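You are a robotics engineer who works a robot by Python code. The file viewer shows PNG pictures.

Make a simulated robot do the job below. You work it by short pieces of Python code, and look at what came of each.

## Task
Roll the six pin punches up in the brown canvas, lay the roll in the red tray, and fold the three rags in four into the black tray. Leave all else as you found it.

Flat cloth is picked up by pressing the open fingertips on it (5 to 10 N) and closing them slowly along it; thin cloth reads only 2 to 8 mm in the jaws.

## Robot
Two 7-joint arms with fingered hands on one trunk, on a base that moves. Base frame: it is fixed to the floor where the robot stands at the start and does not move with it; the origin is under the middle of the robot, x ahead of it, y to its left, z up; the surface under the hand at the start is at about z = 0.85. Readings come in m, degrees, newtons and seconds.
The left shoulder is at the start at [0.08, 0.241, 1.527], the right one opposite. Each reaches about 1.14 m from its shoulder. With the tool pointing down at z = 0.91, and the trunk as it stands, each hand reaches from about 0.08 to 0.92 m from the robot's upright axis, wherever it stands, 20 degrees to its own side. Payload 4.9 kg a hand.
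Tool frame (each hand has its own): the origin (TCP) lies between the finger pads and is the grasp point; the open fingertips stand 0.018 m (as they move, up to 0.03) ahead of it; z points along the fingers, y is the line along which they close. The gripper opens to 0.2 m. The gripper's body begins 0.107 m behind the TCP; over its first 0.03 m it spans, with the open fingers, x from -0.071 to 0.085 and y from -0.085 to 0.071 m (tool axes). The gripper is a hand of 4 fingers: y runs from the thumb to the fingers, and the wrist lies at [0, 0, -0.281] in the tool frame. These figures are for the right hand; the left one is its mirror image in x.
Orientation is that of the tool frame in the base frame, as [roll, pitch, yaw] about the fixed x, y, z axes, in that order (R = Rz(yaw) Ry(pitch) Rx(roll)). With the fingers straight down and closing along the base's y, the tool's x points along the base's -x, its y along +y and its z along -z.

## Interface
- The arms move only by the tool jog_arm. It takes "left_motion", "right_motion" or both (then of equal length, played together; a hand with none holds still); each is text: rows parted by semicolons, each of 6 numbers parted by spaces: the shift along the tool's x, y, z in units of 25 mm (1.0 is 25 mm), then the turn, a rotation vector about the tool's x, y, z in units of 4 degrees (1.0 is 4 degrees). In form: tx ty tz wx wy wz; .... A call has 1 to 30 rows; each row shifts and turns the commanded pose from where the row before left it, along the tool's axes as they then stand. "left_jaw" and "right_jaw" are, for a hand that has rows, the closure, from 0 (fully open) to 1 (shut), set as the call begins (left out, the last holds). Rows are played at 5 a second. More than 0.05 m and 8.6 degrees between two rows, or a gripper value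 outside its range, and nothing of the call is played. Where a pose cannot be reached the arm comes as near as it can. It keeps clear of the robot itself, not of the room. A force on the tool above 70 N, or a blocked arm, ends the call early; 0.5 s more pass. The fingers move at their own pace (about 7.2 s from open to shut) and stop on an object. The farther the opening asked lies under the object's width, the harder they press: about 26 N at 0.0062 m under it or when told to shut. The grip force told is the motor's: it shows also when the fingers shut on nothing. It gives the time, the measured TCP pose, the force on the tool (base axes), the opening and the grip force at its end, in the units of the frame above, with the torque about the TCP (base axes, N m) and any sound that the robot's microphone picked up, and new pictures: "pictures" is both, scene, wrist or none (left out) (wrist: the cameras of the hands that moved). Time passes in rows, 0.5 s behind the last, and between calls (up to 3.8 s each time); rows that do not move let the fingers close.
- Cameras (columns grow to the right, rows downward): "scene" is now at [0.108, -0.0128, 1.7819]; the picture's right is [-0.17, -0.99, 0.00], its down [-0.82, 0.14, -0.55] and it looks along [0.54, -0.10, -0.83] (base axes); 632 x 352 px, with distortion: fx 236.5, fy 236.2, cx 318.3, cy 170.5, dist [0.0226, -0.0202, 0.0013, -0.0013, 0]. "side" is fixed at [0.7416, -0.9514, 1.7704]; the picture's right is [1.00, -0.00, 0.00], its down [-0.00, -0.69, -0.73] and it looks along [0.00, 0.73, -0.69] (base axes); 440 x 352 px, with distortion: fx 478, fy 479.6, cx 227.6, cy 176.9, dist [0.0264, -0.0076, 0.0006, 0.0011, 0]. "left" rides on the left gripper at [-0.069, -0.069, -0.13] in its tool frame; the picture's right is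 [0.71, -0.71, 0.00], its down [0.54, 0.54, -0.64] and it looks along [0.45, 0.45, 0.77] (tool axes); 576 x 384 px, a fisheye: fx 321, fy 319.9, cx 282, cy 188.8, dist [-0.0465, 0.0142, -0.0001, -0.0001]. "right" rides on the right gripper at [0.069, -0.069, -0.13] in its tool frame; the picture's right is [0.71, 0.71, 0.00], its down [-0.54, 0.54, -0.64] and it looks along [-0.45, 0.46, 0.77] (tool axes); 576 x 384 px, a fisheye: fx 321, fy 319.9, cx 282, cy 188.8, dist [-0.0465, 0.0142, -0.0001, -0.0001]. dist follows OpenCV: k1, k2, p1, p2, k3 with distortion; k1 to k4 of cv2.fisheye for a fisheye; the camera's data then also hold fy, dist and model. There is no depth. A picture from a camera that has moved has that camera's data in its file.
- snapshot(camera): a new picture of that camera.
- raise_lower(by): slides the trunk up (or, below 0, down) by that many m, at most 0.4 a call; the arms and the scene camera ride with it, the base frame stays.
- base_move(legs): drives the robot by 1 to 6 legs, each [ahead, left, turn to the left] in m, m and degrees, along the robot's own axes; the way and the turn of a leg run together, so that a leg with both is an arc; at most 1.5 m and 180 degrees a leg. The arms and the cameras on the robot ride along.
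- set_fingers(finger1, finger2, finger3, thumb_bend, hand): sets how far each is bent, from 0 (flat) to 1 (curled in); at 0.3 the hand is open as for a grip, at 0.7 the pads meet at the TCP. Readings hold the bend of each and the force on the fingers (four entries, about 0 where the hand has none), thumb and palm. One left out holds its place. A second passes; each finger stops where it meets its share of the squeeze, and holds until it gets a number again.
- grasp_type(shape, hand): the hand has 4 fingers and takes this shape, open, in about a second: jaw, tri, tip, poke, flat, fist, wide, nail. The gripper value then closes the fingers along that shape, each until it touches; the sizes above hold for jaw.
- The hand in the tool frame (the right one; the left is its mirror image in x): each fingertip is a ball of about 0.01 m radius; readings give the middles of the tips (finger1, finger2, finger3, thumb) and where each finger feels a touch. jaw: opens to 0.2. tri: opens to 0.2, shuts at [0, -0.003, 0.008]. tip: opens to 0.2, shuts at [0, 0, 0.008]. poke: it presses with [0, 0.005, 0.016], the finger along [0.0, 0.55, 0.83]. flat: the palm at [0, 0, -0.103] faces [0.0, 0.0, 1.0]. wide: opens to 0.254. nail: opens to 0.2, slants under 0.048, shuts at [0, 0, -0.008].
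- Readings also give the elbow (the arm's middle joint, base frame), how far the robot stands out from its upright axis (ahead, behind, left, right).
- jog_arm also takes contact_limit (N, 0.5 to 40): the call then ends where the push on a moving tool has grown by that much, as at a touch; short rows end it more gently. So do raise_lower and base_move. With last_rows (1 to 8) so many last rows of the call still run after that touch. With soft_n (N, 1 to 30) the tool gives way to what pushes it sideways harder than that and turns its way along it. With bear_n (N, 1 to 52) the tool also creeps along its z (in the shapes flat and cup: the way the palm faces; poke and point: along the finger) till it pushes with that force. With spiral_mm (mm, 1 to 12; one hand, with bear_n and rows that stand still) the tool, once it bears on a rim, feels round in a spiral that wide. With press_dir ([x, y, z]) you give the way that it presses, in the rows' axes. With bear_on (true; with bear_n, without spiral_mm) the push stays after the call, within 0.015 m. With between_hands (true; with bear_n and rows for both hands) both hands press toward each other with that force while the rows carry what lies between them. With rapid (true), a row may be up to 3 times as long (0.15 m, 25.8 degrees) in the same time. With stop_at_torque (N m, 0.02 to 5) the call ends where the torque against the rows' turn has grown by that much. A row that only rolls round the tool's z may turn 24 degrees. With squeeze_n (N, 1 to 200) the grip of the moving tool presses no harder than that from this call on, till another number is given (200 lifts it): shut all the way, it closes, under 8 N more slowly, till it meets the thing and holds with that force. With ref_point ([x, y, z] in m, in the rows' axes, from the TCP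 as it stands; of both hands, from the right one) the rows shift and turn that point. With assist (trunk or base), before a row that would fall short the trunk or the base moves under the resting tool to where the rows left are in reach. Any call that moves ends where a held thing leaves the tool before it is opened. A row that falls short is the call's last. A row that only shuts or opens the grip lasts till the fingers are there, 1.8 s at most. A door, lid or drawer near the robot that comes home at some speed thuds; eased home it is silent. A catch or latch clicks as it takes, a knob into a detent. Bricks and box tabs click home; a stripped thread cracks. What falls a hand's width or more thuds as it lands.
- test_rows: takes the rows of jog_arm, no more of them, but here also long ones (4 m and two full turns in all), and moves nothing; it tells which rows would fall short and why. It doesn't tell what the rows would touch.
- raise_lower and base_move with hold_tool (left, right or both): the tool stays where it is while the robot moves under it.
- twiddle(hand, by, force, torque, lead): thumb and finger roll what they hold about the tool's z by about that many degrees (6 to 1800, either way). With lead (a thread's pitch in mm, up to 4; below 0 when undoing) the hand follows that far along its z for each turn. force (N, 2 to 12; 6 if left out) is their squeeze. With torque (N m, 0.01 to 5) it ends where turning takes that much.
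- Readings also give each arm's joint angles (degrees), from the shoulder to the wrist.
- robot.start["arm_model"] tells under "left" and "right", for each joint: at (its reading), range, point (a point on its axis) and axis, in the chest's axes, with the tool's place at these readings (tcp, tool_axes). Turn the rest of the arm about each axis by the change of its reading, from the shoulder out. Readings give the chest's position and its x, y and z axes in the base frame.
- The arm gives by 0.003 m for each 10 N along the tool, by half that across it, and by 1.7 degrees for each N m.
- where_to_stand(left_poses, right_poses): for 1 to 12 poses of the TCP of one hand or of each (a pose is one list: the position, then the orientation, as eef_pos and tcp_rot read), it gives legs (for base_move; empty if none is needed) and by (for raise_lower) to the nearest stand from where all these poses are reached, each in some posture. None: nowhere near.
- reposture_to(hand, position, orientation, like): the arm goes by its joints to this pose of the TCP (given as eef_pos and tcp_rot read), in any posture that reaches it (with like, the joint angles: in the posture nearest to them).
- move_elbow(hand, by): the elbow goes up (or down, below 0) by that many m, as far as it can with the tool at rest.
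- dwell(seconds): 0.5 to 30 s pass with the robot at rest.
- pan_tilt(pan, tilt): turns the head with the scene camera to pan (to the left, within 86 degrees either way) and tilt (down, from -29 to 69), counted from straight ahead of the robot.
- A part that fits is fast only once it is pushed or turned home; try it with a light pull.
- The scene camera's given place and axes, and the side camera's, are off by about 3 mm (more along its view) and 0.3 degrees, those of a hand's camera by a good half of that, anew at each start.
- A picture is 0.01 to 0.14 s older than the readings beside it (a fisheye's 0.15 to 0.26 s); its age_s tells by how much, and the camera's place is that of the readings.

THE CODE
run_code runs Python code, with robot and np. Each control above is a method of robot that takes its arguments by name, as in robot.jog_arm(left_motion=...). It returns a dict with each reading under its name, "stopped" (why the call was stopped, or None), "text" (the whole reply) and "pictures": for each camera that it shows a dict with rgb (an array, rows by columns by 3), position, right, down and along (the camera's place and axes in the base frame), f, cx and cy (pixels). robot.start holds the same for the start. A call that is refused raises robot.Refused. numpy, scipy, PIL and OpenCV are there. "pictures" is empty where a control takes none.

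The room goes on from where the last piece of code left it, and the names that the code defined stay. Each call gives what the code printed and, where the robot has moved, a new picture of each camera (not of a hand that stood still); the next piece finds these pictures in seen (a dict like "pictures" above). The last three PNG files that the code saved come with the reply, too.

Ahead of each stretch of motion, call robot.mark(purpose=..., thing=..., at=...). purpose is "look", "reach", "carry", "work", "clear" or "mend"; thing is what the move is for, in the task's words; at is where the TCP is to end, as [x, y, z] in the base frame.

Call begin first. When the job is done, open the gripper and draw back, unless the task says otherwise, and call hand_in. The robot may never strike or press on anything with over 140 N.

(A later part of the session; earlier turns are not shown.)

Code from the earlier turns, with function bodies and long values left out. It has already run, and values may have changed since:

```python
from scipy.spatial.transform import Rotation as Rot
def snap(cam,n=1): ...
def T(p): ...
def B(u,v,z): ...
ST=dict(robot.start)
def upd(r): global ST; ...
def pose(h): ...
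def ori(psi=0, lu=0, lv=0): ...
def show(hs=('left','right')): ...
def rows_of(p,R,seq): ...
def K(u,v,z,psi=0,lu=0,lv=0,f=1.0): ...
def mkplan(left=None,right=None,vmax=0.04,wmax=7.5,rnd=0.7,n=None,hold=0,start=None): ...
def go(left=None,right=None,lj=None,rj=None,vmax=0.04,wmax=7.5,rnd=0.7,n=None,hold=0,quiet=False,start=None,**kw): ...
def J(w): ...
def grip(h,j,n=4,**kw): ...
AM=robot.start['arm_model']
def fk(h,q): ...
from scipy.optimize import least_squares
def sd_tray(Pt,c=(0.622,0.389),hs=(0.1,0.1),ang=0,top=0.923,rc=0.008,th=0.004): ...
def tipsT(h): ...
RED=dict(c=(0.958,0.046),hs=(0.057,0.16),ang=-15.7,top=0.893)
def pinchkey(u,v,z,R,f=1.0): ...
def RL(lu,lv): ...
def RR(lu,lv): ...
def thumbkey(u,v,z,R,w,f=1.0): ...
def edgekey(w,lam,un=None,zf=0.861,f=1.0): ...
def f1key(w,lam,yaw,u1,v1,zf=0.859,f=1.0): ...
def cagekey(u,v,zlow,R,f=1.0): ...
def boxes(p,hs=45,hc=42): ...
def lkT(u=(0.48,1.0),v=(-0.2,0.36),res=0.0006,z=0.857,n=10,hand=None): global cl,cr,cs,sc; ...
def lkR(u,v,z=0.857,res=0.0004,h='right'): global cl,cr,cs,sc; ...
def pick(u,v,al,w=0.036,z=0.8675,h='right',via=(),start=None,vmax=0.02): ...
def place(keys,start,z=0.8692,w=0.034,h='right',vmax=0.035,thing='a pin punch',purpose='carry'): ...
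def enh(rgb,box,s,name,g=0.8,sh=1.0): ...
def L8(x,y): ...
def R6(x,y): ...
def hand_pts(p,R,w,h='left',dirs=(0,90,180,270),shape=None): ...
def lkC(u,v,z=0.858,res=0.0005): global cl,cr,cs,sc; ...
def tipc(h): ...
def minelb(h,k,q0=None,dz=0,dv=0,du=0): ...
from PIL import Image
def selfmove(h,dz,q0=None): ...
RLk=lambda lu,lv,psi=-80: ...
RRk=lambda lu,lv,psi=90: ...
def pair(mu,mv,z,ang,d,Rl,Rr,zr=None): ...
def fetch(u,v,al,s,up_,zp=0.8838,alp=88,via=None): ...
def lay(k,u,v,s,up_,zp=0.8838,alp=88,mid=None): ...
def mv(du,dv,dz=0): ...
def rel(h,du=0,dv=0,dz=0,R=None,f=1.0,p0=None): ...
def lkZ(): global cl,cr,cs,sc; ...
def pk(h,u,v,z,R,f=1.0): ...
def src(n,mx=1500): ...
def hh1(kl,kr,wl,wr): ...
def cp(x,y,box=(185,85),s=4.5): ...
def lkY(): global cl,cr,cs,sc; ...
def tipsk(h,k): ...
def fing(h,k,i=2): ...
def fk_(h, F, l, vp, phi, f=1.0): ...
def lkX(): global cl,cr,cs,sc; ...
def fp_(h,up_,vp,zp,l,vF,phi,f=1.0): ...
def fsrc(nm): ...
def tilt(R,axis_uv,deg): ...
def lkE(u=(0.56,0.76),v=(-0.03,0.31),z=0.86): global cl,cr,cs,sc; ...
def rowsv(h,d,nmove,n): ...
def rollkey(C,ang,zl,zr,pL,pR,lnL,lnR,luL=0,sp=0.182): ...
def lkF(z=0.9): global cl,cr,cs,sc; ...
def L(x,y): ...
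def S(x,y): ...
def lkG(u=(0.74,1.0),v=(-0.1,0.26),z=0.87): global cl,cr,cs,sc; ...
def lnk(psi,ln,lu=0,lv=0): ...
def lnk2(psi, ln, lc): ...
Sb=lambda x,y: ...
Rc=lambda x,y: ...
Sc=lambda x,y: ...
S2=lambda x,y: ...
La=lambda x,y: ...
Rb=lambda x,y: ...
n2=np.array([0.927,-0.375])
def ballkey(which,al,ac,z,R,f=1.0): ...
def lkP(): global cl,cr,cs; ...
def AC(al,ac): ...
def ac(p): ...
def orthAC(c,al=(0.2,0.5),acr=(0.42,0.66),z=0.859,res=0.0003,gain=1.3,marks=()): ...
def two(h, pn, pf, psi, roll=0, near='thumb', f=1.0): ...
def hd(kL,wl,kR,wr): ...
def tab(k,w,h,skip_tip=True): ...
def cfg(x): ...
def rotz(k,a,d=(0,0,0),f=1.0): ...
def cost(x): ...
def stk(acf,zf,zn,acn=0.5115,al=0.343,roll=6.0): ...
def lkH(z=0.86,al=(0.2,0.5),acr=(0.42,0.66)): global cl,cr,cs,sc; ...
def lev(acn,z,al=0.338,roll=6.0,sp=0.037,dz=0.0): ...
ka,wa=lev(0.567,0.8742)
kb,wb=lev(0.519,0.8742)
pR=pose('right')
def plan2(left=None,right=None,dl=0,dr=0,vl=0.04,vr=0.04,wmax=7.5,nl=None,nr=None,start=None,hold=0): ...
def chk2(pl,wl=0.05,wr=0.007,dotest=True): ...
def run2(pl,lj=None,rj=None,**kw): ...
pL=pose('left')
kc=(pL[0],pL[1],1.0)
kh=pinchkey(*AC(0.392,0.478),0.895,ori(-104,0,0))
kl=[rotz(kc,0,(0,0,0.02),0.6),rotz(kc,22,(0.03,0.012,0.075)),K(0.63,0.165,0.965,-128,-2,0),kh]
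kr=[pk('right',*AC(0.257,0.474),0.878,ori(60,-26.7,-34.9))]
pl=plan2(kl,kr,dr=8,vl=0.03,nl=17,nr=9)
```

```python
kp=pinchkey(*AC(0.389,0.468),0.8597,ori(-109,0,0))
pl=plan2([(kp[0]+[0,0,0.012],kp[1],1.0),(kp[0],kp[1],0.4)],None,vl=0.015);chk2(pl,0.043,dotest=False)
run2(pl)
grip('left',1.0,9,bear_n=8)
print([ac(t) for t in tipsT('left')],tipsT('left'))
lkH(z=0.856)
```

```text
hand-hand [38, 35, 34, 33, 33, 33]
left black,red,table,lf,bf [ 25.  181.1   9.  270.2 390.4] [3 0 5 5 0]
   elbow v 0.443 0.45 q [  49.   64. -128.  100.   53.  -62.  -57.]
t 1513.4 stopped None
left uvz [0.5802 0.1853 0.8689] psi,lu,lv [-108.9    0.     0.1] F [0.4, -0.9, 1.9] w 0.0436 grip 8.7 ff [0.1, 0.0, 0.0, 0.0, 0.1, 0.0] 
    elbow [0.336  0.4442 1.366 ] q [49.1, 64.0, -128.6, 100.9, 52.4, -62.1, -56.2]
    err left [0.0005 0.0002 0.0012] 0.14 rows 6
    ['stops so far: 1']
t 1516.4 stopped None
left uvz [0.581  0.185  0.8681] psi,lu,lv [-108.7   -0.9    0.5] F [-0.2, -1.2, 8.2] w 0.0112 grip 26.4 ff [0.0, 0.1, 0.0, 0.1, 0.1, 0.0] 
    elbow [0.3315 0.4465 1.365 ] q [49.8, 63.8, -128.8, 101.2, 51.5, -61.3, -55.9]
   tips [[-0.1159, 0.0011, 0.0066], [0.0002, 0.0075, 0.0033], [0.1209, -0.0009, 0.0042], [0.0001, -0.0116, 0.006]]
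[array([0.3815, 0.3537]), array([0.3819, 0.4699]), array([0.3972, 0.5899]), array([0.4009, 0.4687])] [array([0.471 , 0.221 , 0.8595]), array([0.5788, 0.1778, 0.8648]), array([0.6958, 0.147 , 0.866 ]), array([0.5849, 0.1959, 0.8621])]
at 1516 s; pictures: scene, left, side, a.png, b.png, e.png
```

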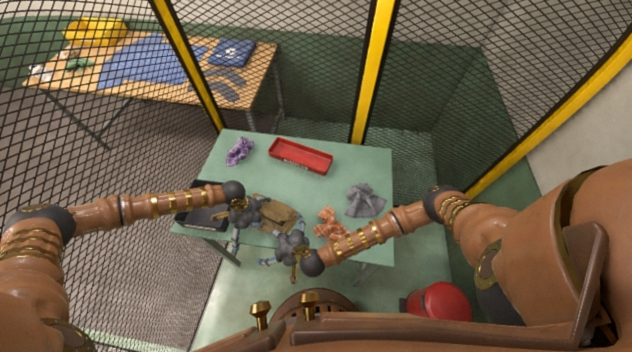

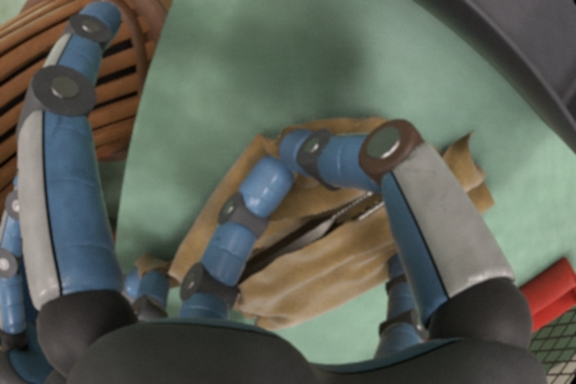

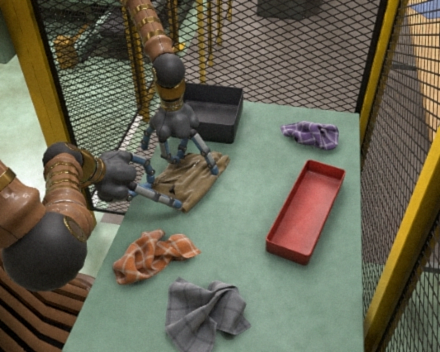

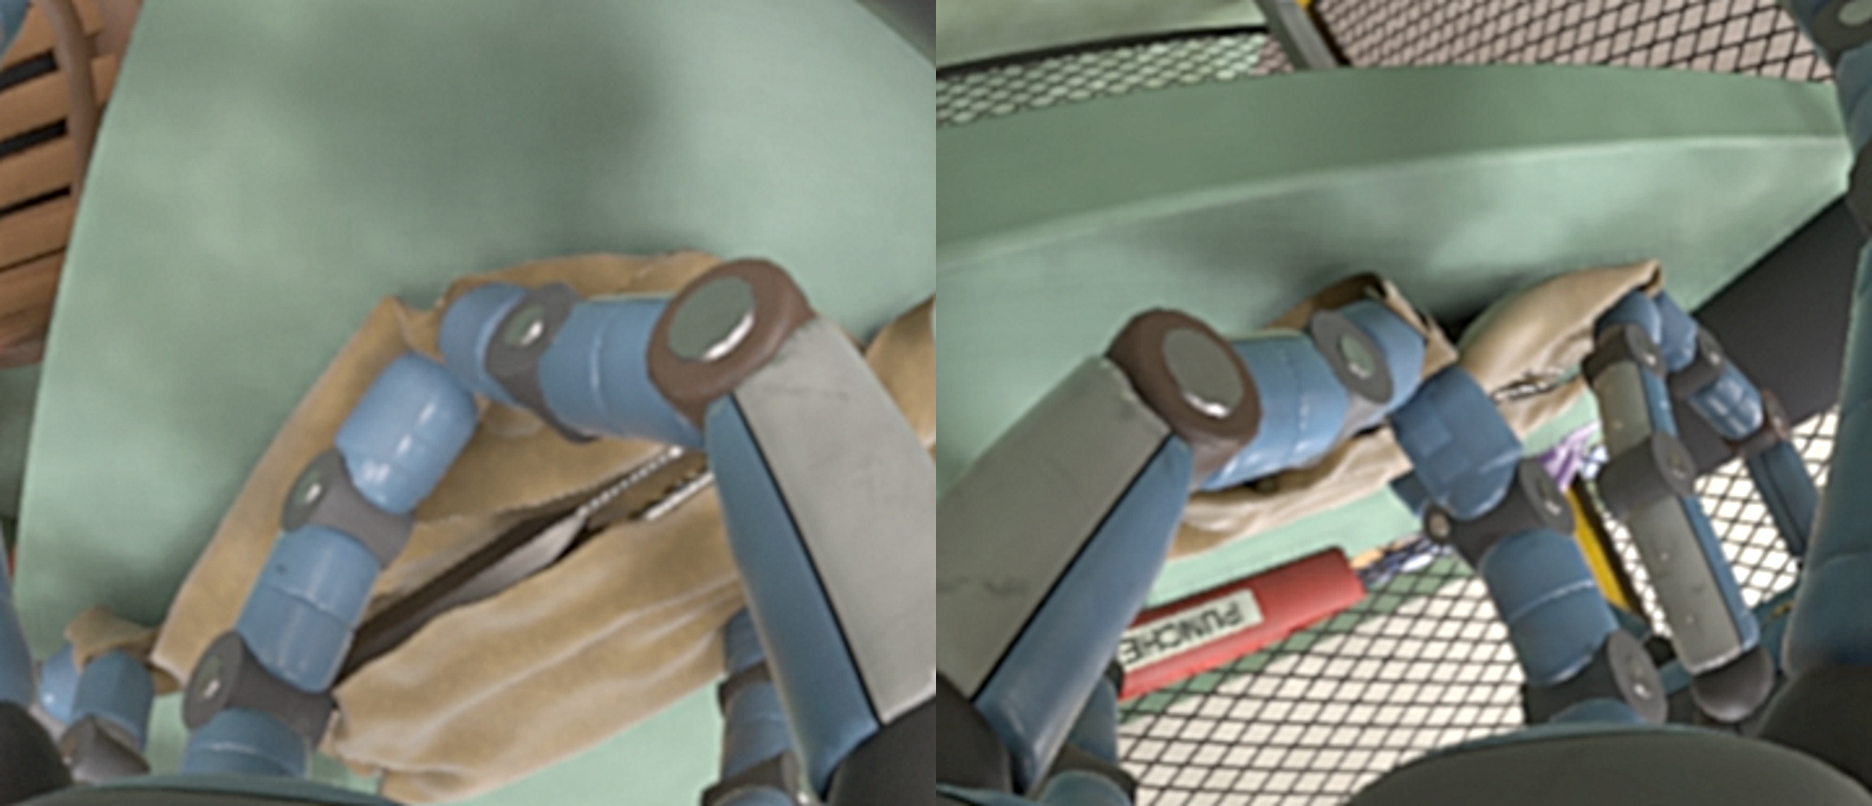

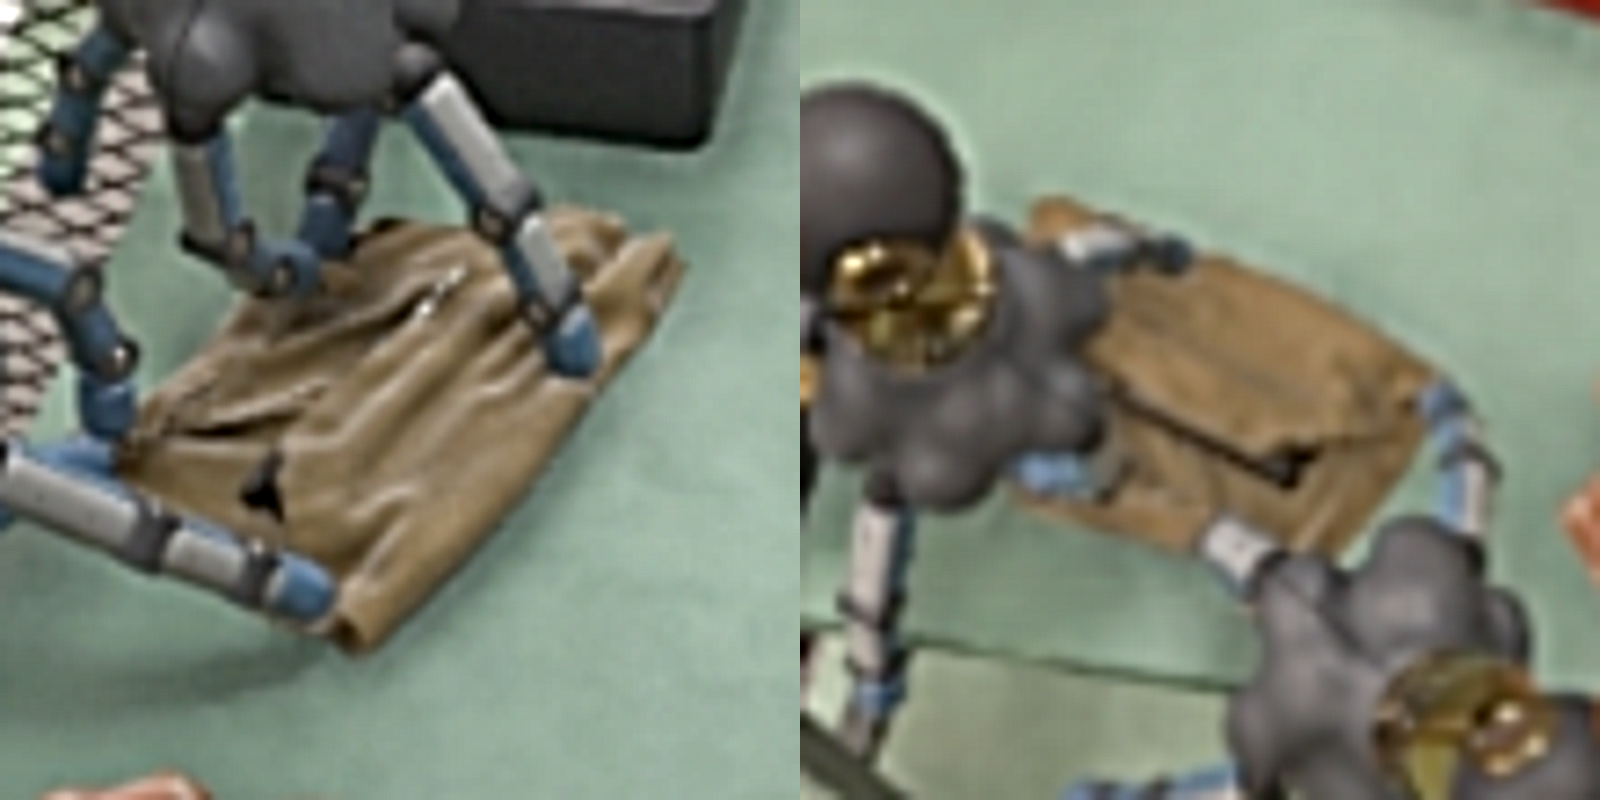

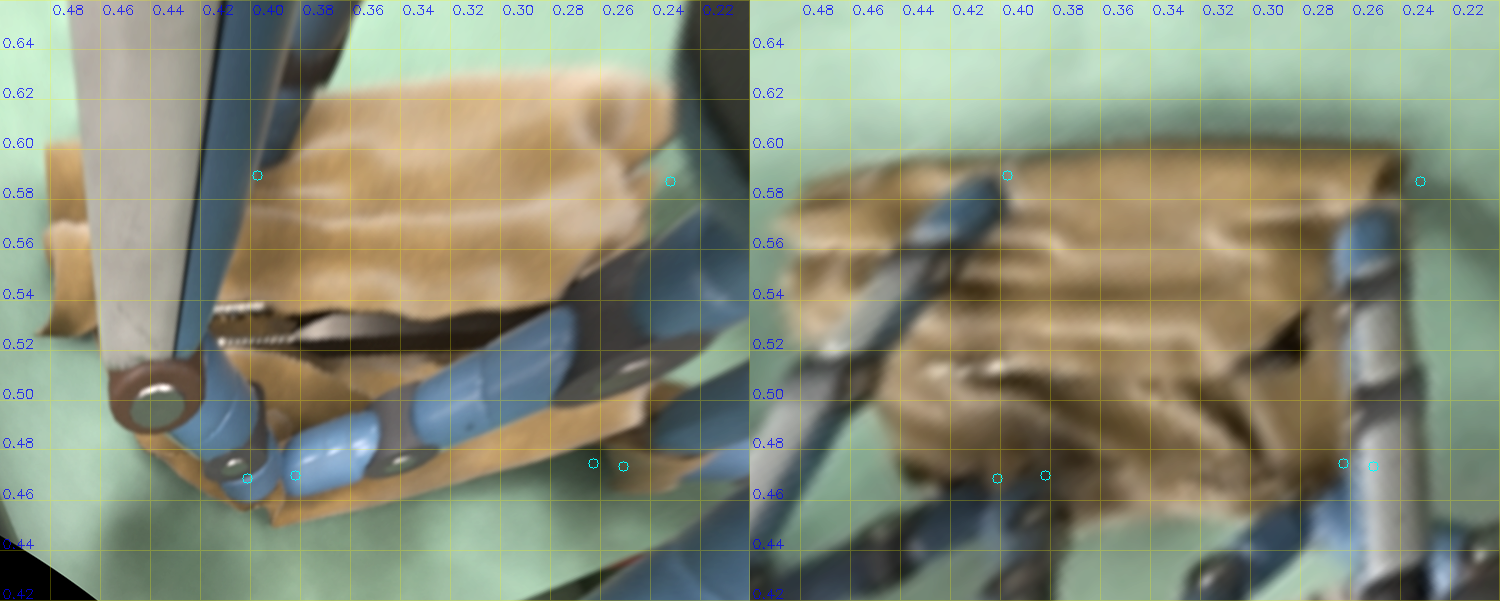

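```python
def P3(al,ac_,z): return B(*AC(al,ac_),z)
def fkey(h,pin,tip,out,f=1.0):
    # pin=(al,ac,z) pinch centre; tip=(al,z) of far spare tip; out=outward lean deg
    t=np.array(ST[h+'_fingertips']);c=(t[1]+t[3])/2;a=t[2]-c;L=np.linalg.norm(a)
    dal=tip[0]-pin[0];dz=tip[1]-pin[2];dac=np.sqrt(L*L-dal*dal-dz*dz)
    d=P3(dal,dac,dz)/L
    zz=np.array([0,0,-1.]);zz=zz-d*(zz@d);zz/=np.linalg.norm(zz)
    s=np.cross(d,zz);s*=np.sign(s@P3(1,0,0))
    o=np.radians(out)*(1 if h=='right' else -1);zz=zz*np.cos(o)+s*np.sin(o)
    al_=a/L;zl=np.array([0,0,1.]);zl=zl-al_*(zl@al_);zl/=np.linalg.norm(zl)
    R=Rot.from_matrix(np.c_[d,zz,np.cross(d,zz)]@np.c_[al_,zl,np.cross(al_,zl)].T)
    return (P3(*pin)-R.apply(c),R,f)
print(ST['right_fingertips'],ST['left_fingertips'])
def tk(h,k): return [list(ac(t))+[t[2]] for t in tipsk(h,k)]
LA=[fkey('left',(0.391,0.478,0.885),(0.385,0.892),4),fkey('left',(0.389,0.503,0.903),(0.366,0.886),8),fkey('left',(0.388,0.511,0.908),(0.362,0.8635),10,0.6)]
RA=[fkey('right',(0.258,0.48,0.888),(0.25,0.892),44),fkey('right',(0.258,0.506,0.900),(0.285,0.886),42),fkey('right',(0.259,0.5155,0.904),(0.292,0.8635),40,0.6)]
for k in LA: print(np.round(tk('left',k),3).tolist())
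for k in RA: print(np.round(tk('right',k),3).tolist())
LB=[fkey('left',(0.388,0.517,0.93),(0.362,0.8635),10),fkey('left',(0.388,0.535,0.95),(0.362,0.8635),10)]
RB=[fkey('right',(0.259,0.521,0.923),(0.292,0.8635),40),fkey('right',(0.259,0.534,0.94),(0.292,0.8635),40)]
for k in LB: print(np.round(tk('left',k),3).tolist())
for k in RB: print(np.round(tk('right',k),3).tolist())
pl=plan2(LA+LB,RA+RB,vl=0.012,vr=0.012,nl=20,nr=20);chk2(pl,0.007,0.007)
```

```text
[[0.116, 0.0007, 0.0061], [-0.0004, 0.017, 0.005], [-0.1157, 0.0002, 0.0065], [0.0003, -0.0007, 0.0062]] [[-0.1159, 0.0011, 0.0066], [0.0002, 0.0075, 0.0033], [0.1209, -0.0009, 0.0042], [0.0001, -0.0116, 0.006]]
[[0.392, 0.362, 0.877], [0.382, 0.478, 0.887], [0.385, 0.598, 0.892], [0.4, 0.478, 0.883]]
[[0.407, 0.389, 0.918], [0.38, 0.502, 0.906], [0.366, 0.62, 0.886], [0.398, 0.504, 0.9]]
[[0.409, 0.405, 0.95], [0.379, 0.51, 0.911], [0.362, 0.62, 0.864], [0.397, 0.512, 0.905]]
[[0.256, 0.365, 0.872], [0.264, 0.48, 0.895], [0.25, 0.596, 0.892], [0.252, 0.48, 0.881]]
[[0.221, 0.396, 0.903], [0.264, 0.505, 0.906], [0.285, 0.618, 0.886], [0.252, 0.507, 0.894]]
[[0.215, 0.412, 0.934], [0.266, 0.515, 0.91], [0.292, 0.619, 0.864], [0.252, 0.516, 0.898]]
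[[0.409, 0.422, 0.993], [0.379, 0.516, 0.932], [0.362, 0.614, 0.864], [0.397, 0.518, 0.928]]
[[0.409, 0.456, 1.033], [0.379, 0.534, 0.952], [0.362, 0.615, 0.864], [0.397, 0.536, 0.948]]
[[0.214, 0.426, 0.973], [0.266, 0.522, 0.928], [0.292, 0.615, 0.864], [0.252, 0.52, 0.918]]
[[0.213, 0.451, 1.008], [0.266, 0.535, 0.945], [0.292, 0.614, 0.864], [0.252, 0.533, 0.935]]
hand-hand [44, 44, 45, 46, 47, 47, 46, 45, 44, 42, 40, 38, 35, 33, 30, 27, 24, 21, 18, 17]
left black,red,table,lf,bf [ 34.1 157.5  -4.2 260.2 247.9] [ 0 10 19  3 19]
   elbow v 0.23 0.453 q [   6.   66. -118.   53.   93. -101.  -91.]
right black,red,table,lf,bf [187.2 160.6  -5.6 436.8 341.9] [ 0 12 19  0 19]
   elbow v -0.456 -0.389 q [  25.   75. -144.   87.    7.   28.   91.]
every row is in reach
at 1516 s; pictures: scene, side
```

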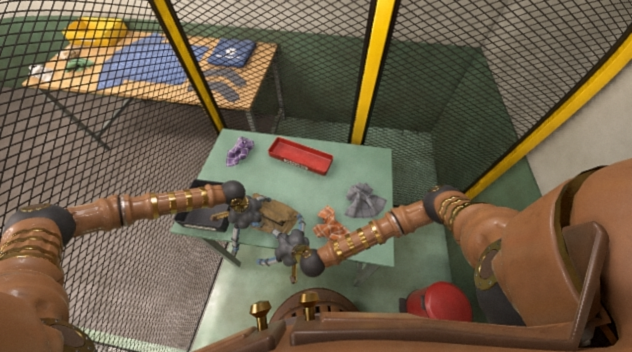

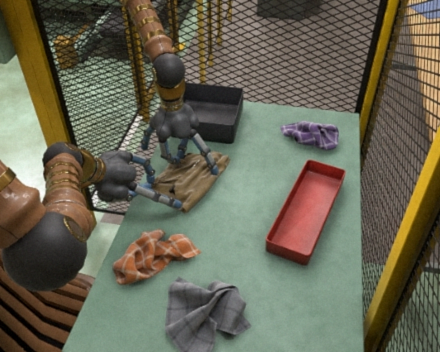

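```python
ST['left_fingertips'][2]=[0.1162,0.0,0.0064]
LA=[fkey('left',(0.391,0.478,0.887),(0.387,0.894),4),fkey('left',(0.389,0.508,0.903),(0.366,0.886),10),fkey('left',(0.388,0.516,0.908),(0.362,0.8635),14,0.6)]
RA=[fkey('right',(0.258,0.48,0.888),(0.25,0.892),44),fkey('right',(0.258,0.508,0.900),(0.285,0.886),42),fkey('right',(0.259,0.517,0.904),(0.292,0.8635),40,0.6)]
print(np.round(tk('left',LA[-1]),3).tolist(),np.round(tk('right',RA[-1]),3).tolist())
robot.mark(purpose='work',thing='brown canvas: lift the near sheet to heap the pin punches',at=list(map(float,LA[-1][0])))
pl=plan2(LA,RA,vl=0.012,vr=0.012,nl=14,nr=14,hold=1)
run2(pl)
for h in('left','right'): print([list(ac(t))+[round(t[2],4)] for t in tipsT(h)])
lkH(z=0.86)
```

```text
[[0.408, 0.41, 0.95], [0.379, 0.515, 0.911], [0.362, 0.62, 0.864], [0.397, 0.517, 0.905]] [[0.215, 0.414, 0.934], [0.266, 0.517, 0.91], [0.292, 0.62, 0.864], [0.252, 0.517, 0.898]]
t 1519.6 stopped None
left uvz [0.6251 0.1634 0.9106] psi,lu,lv [-122.1   26.    -1.1] F [-0.6, -0.8, 4.5] w 0.0112 grip 25.8 ff [0.0, 0.0, 4.3, 0.0, 0.1, 0.0] 
    elbow [0.4618 0.3614 1.393 ] q [27.7, 66.9, -118.8, 76.9, 87.3, -79.4, -85.6]
right uvz [0.576  0.0364 0.9028] psi,lu,lv [ 82.   13.1 -41.8] F [0.4, 0.1, -2.1] w 0.0069 grip 25.9 ff [0.0, 0.0, 0.0, 0.0, 0.1, 0.0] 
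    elbow [ 0.7116 -0.4256  1.407 ] q [30.5, 70.7, -142.7, 100.3, 2.1, -5.4, 78.3]
    err left [ 0.0003 -0.0011 -0.0021] 0.46 rows 15
    err right [ 0.0002 -0.     -0.0002] 0.36 rows 15
    ['stops so far: 1']
[[np.float64(0.4075), np.float64(0.4108), np.float64(0.9491)], [np.float64(0.3781), np.float64(0.5161), np.float64(0.9092)], [np.float64(0.3617), np.float64(0.6199), np.float64(0.8612)], [np.float64(0.3962), np.float64(0.5173), np.float64(0.9026)]]
[[np.float64(0.2146), np.float64(0.4138), np.float64(0.9331)], [np.float64(0.2657), np.float64(0.5171), np.float64(0.9097)], [np.float64(0.2921), np.float64(0.621), np.float64(0.864)], [np.float64(0.2523), np.float64(0.5174), np.float64(0.898)]]
at 1520 s; pictures: scene, right, left, side, a.png, b.png, e.png
```

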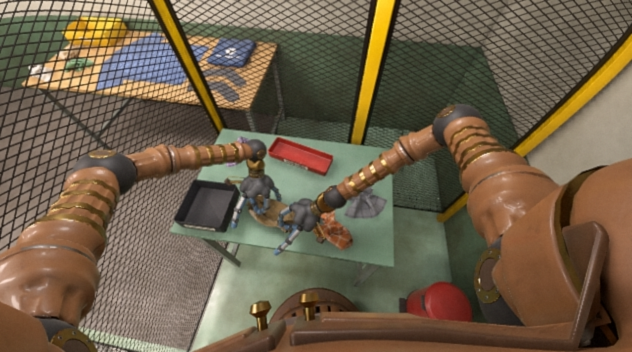

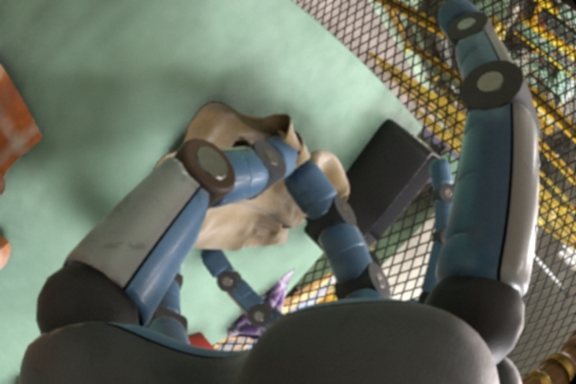

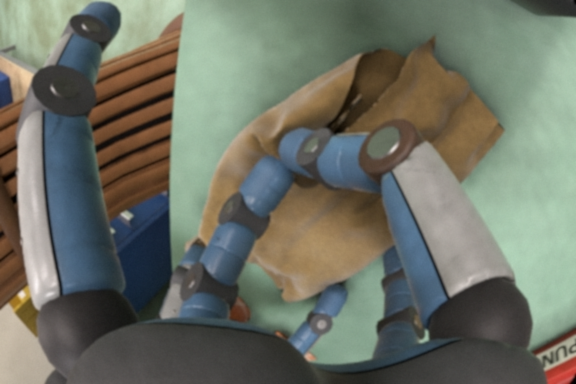

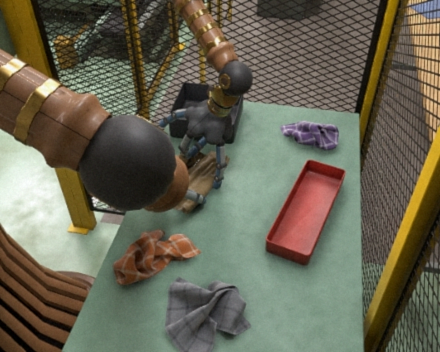

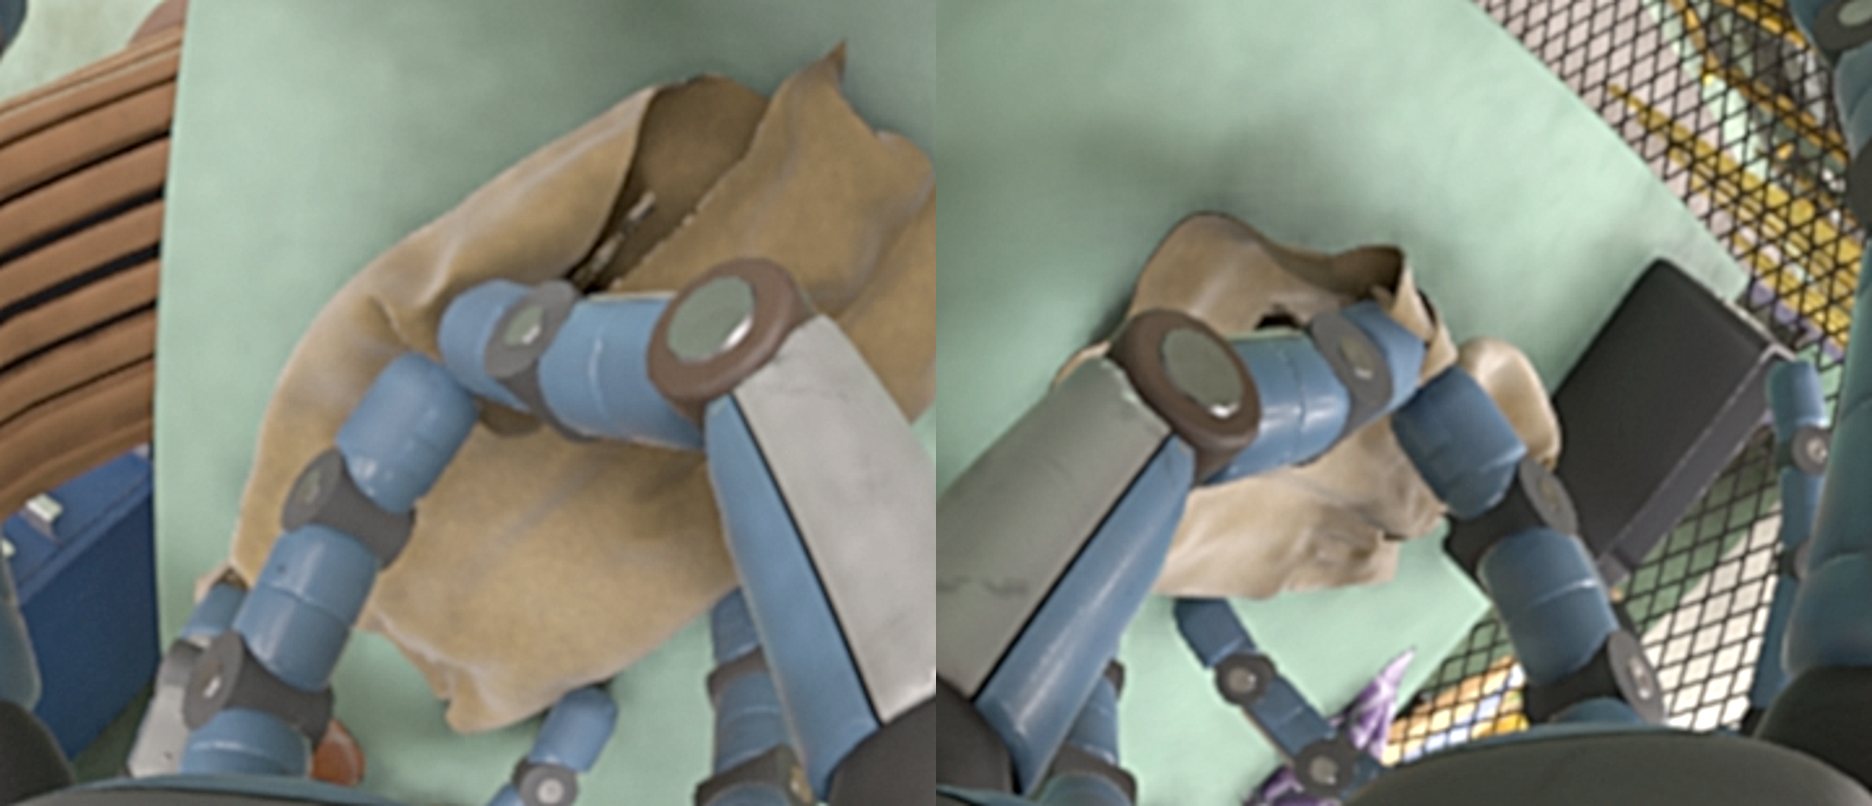

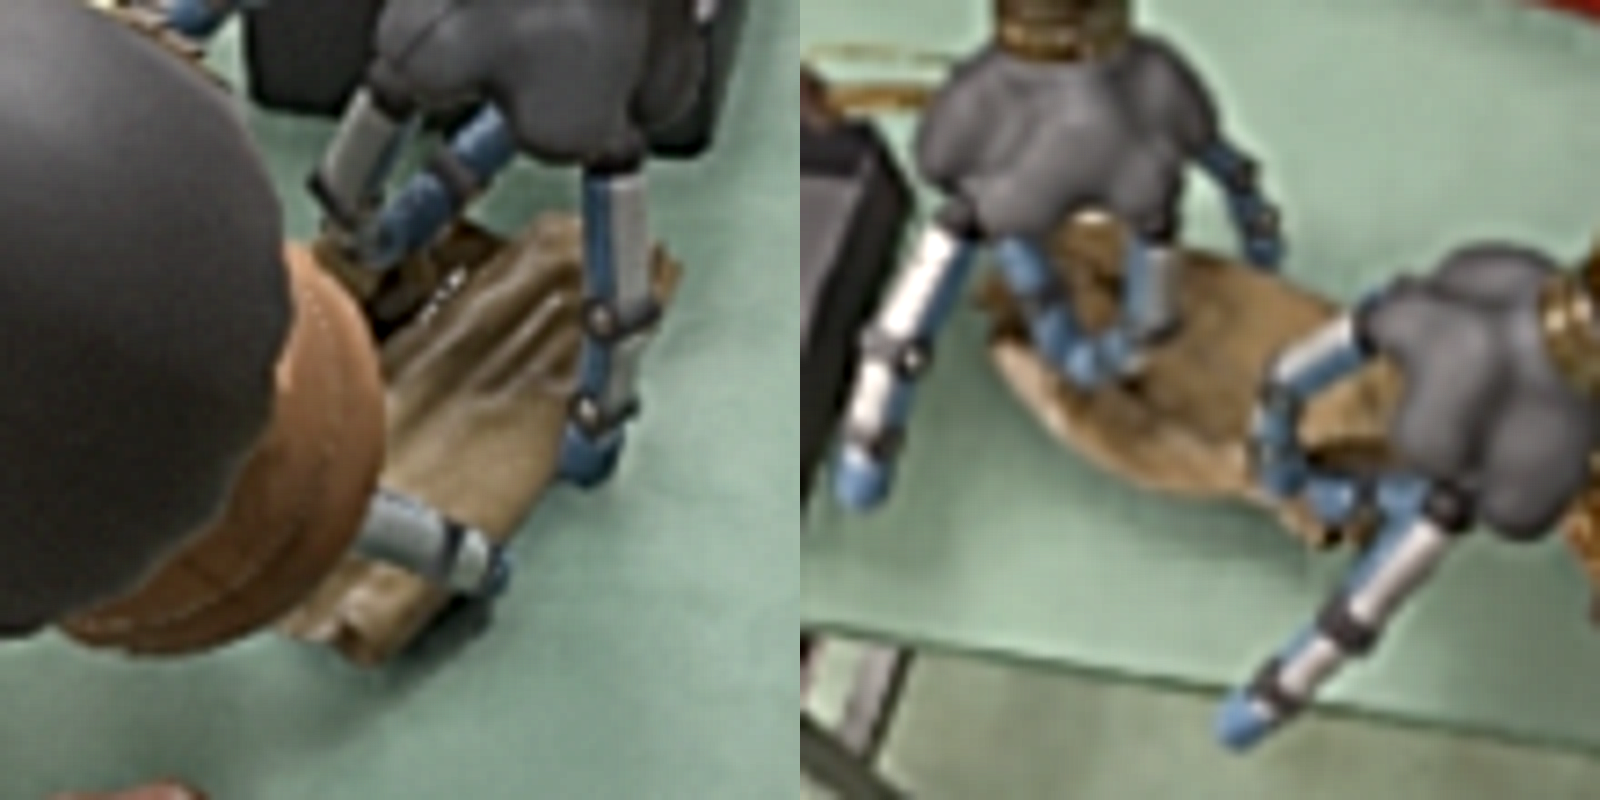

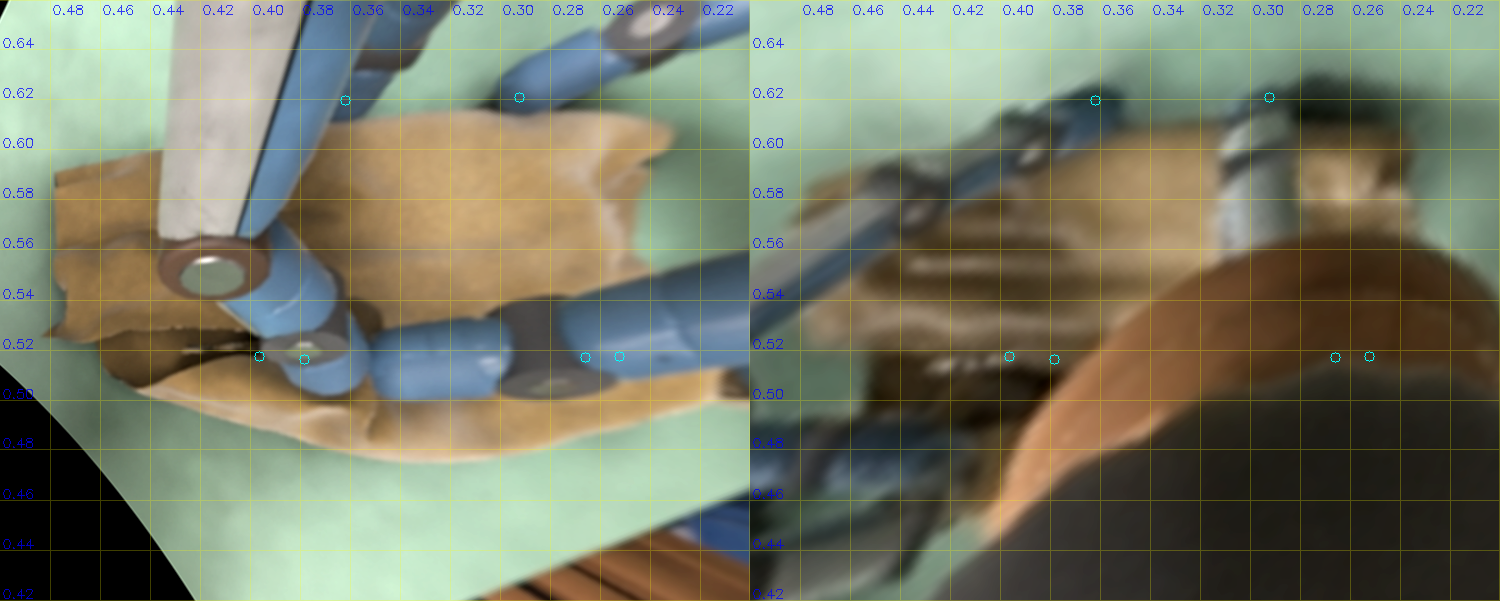

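```python
def tt(h): return np.round([list(ac(t))+[t[2]] for t in tipsT(h)],4).tolist()
def fk2(h,al,z,fal,fac,fz,out,f=1.0):
    t=np.array(ST[h+'_fingertips']);L=np.linalg.norm(t[2]-(t[1]+t[3])/2)
    return fkey(h,(al,fac-np.sqrt(L*L-(fal-al)**2-(fz-z)**2),z),(fal,fz),out,f)
LB=[fk2('left',0.388,0.925,0.362,0.616,0.865,15),fk2('left',0.388,0.943,0.362,0.614,0.865,17)]
RB=[fk2('right',0.258,0.918,0.292,0.617,0.8635,40),fk2('right',0.258,0.934,0.292,0.615,0.8635,40)]
pl=plan2(LB,RB,vl=0.006,vr=0.006,nl=9,nr=9,hold=2);chk2(pl,0.007,0.007,dotest=False)
run2(pl)
for h in('left','right'): print(tt(h))
lkH(z=0.865)
```

```text
hand-hand [37, 36, 35, 34, 32, 30, 29, 27, 27, 27, 27]
left black,red,table,lf,bf [ 59.5 152.5  -3.5 288.3 242.8] [0 0 8 0 8]
   elbow v 0.252 0.354 q [  10.   66. -117.   53.   97.  -98.  -93.]
right black,red,table,lf,bf [225.9 158.8  -3.3 500.8 359.6] [0 0 8 0 8]
   elbow v -0.422 -0.393 q [  26.   75. -145.   90.    8.   22.   87.]
t 1522.6 stopped None
left uvz [0.6413 0.1577 0.9444] psi,lu,lv [-122.7   43.2  -12.1] F [0.3, -3.1, 2.3] w 0.0096 grip 19.4 ff [0.0, 0.0, 1.5, 0.0, 0.0, 0.1] 
    elbow [0.5234 0.2577 1.385 ] q [10.8, 65.7, -116.2, 54.8, 95.5, -98.4, -91.8]
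right uvz [0.5878 0.0296 0.9332] psi,lu,lv [ 79.2  30.3 -42.8] F [1.9, 0.7, -2.8] w 0.0069 grip 25.7 ff [0.0, 0.0, 0.1, 0.1, 0.1, 0.1] 
    elbow [ 0.7286 -0.3961  1.443 ] q [26.0, 75.8, -144.8, 91.2, 8.7, 21.0, 86.1]
    err left [-0.0005  0.0005 -0.0024] 0.55 rows 11
    err right [ 0.0005 -0.0012  0.0002] 0.29 rows 11
    ['stops so far: 1']
[[0.4107, 0.4491, 1.0173], [0.3791, 0.5325, 0.9435], [0.3602, 0.6118, 0.8622], [0.3966, 0.5319, 0.9369]]
[[0.2109, 0.4434, 0.9961], [0.2643, 0.5313, 0.9393], [0.2908, 0.6157, 0.8633], [0.2498, 0.5295, 0.9292]]
at 1523 s; pictures: scene, right, left, side, a.png, b.png, e.png
```

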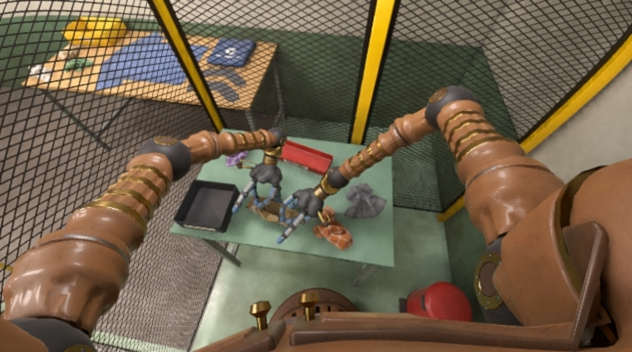

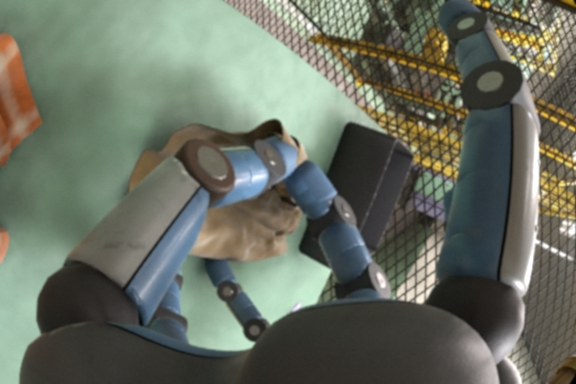

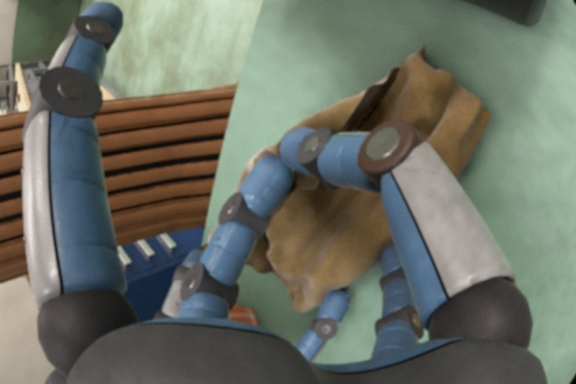

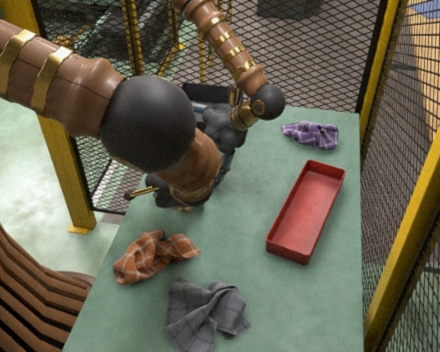

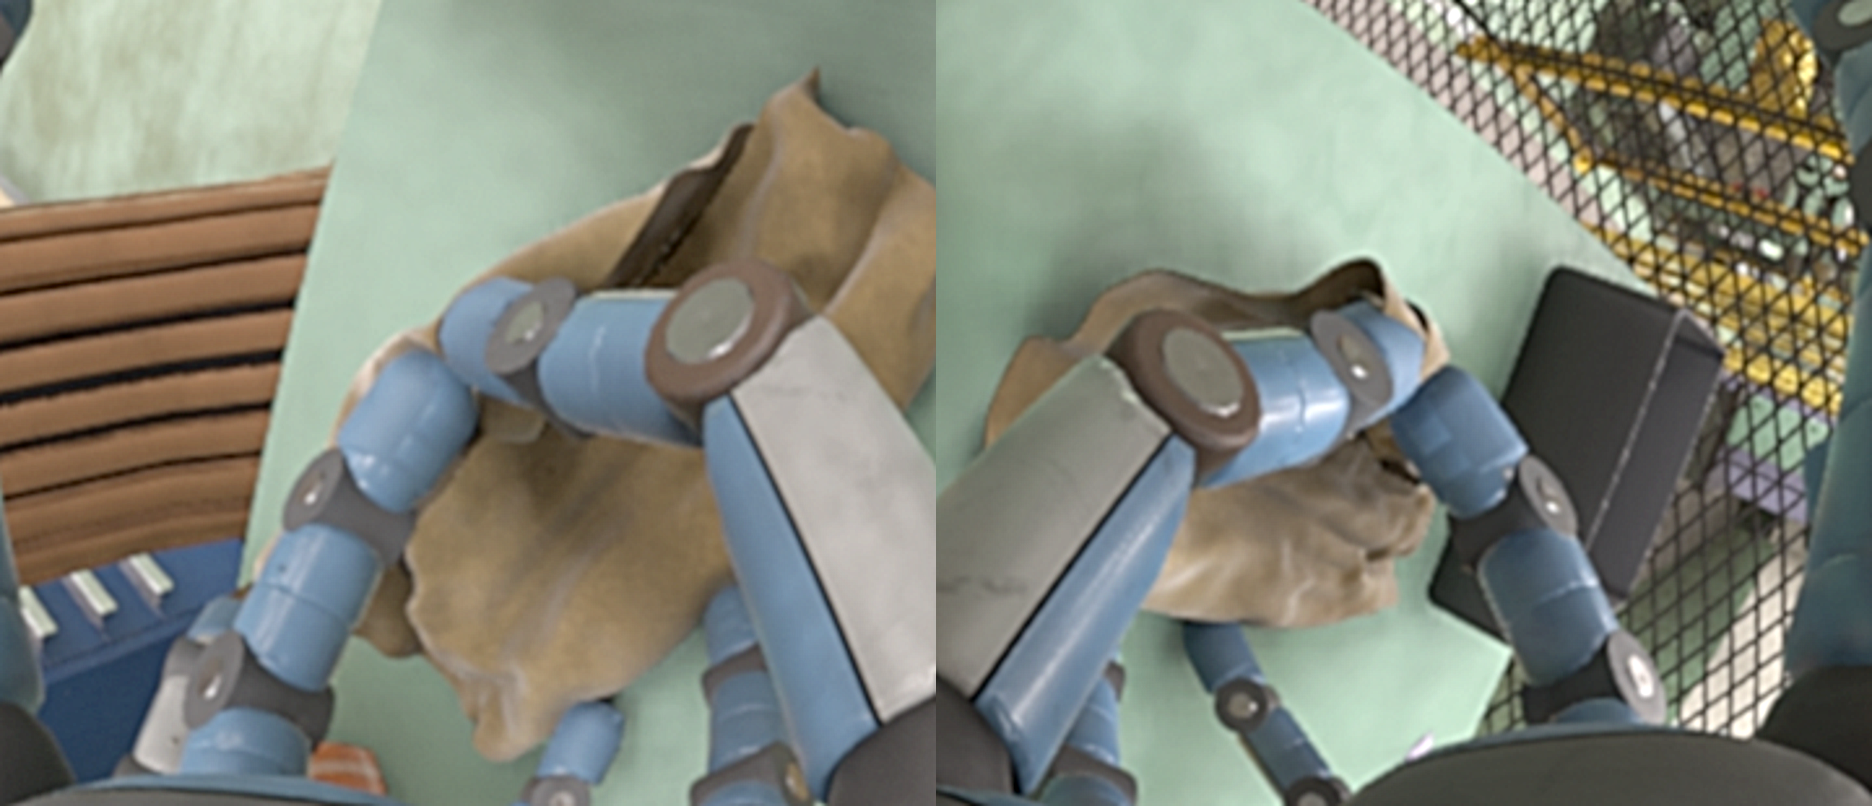

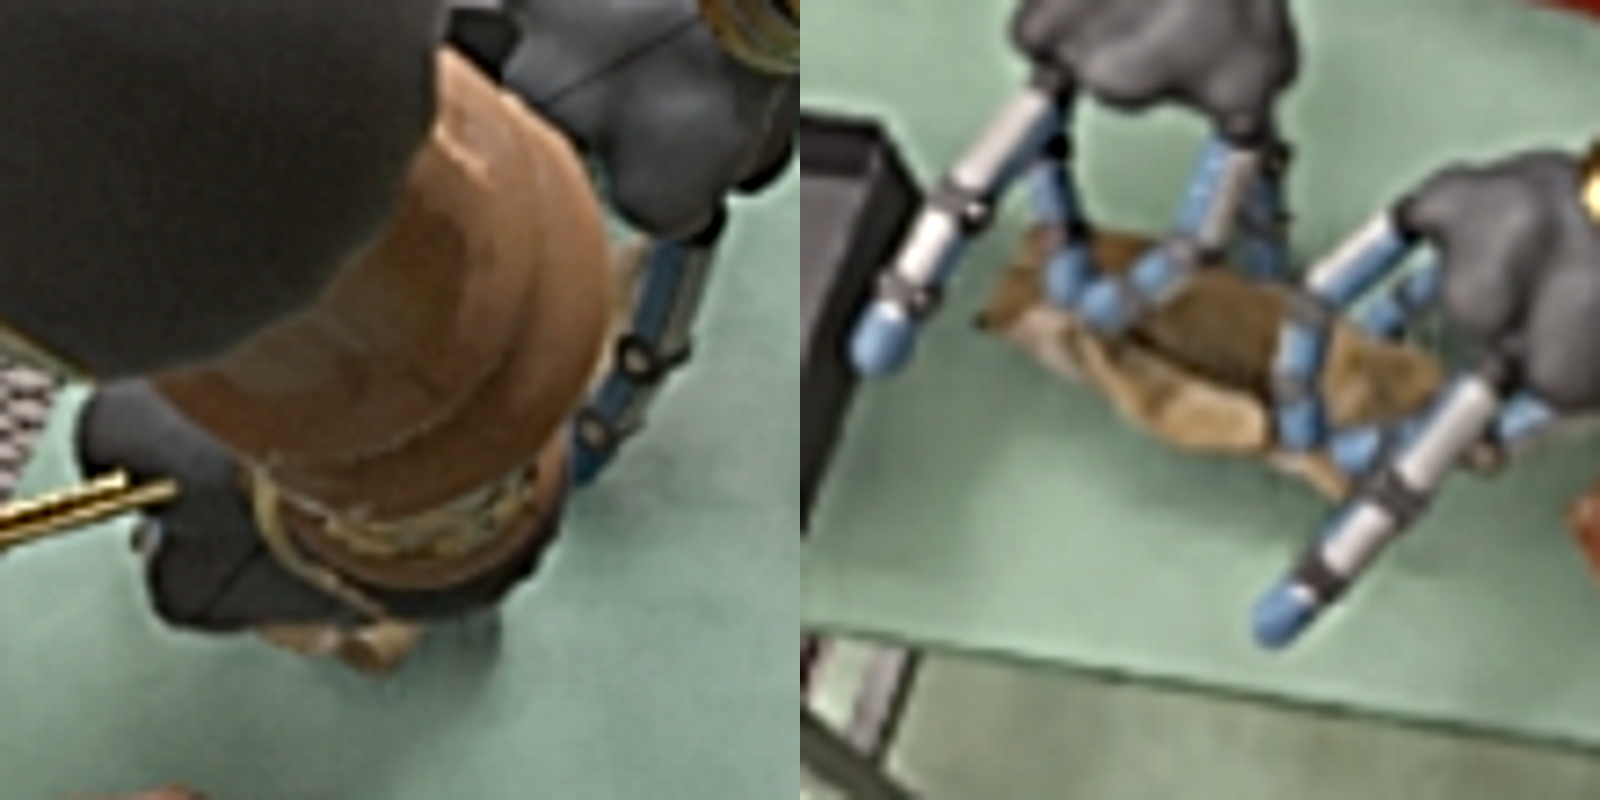

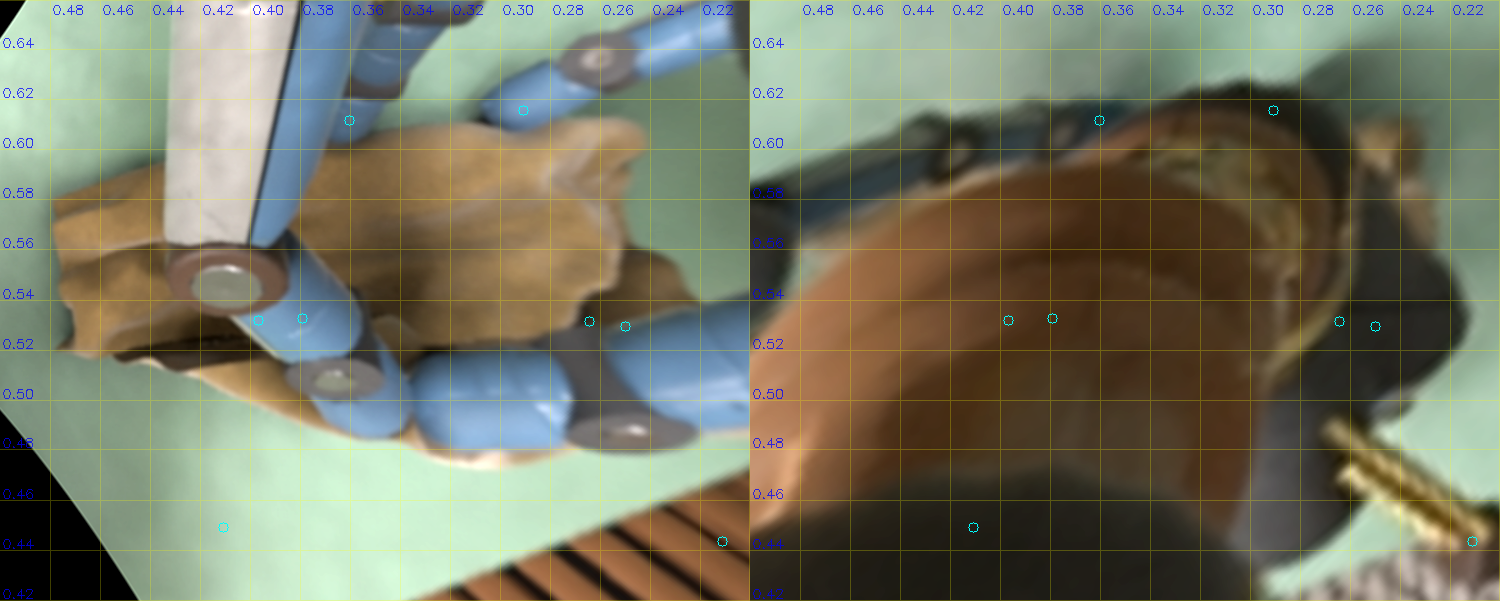

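```python
cl=snap('left',20);cr=snap('right',20);sc=snap('scene',30)
a=enh(cl['rgb'],(220,30,510,330),3.2,None,0.55,1.4);b=enh(cr['rgb'],(110,90,350,290),4.8,None,0.7,1.4)
print(a.shape,b.shape)
Image.fromarray(np.hstack([a[:960],b[:960]])).save('a.png')
Image.fromarray(np.hstack([orthAC(sc,(0.2,0.5),(0.44,0.66),z,0.0004,gain=1.5,marks=tipsT('left')+tipsT('right')) for z in (0.853,0.875)])).save('b.png')
print(ST['left_fingertips'],ST['right_fingertips'])
```

```text
(960, 928, 3) (960, 1152, 3)
[[-0.1153, 0.0005, 0.007], [0.0002, 0.0075, 0.0033], [0.1151, 0.001, 0.0067], [0.0004, -0.0108, 0.007]] [[0.116, 0.0007, 0.0061], [-0.0004, 0.017, 0.005], [-0.1157, 0.0002, 0.0065], [0.0003, -0.0007, 0.0062]]
at 1523 s; pictures: b.png
```

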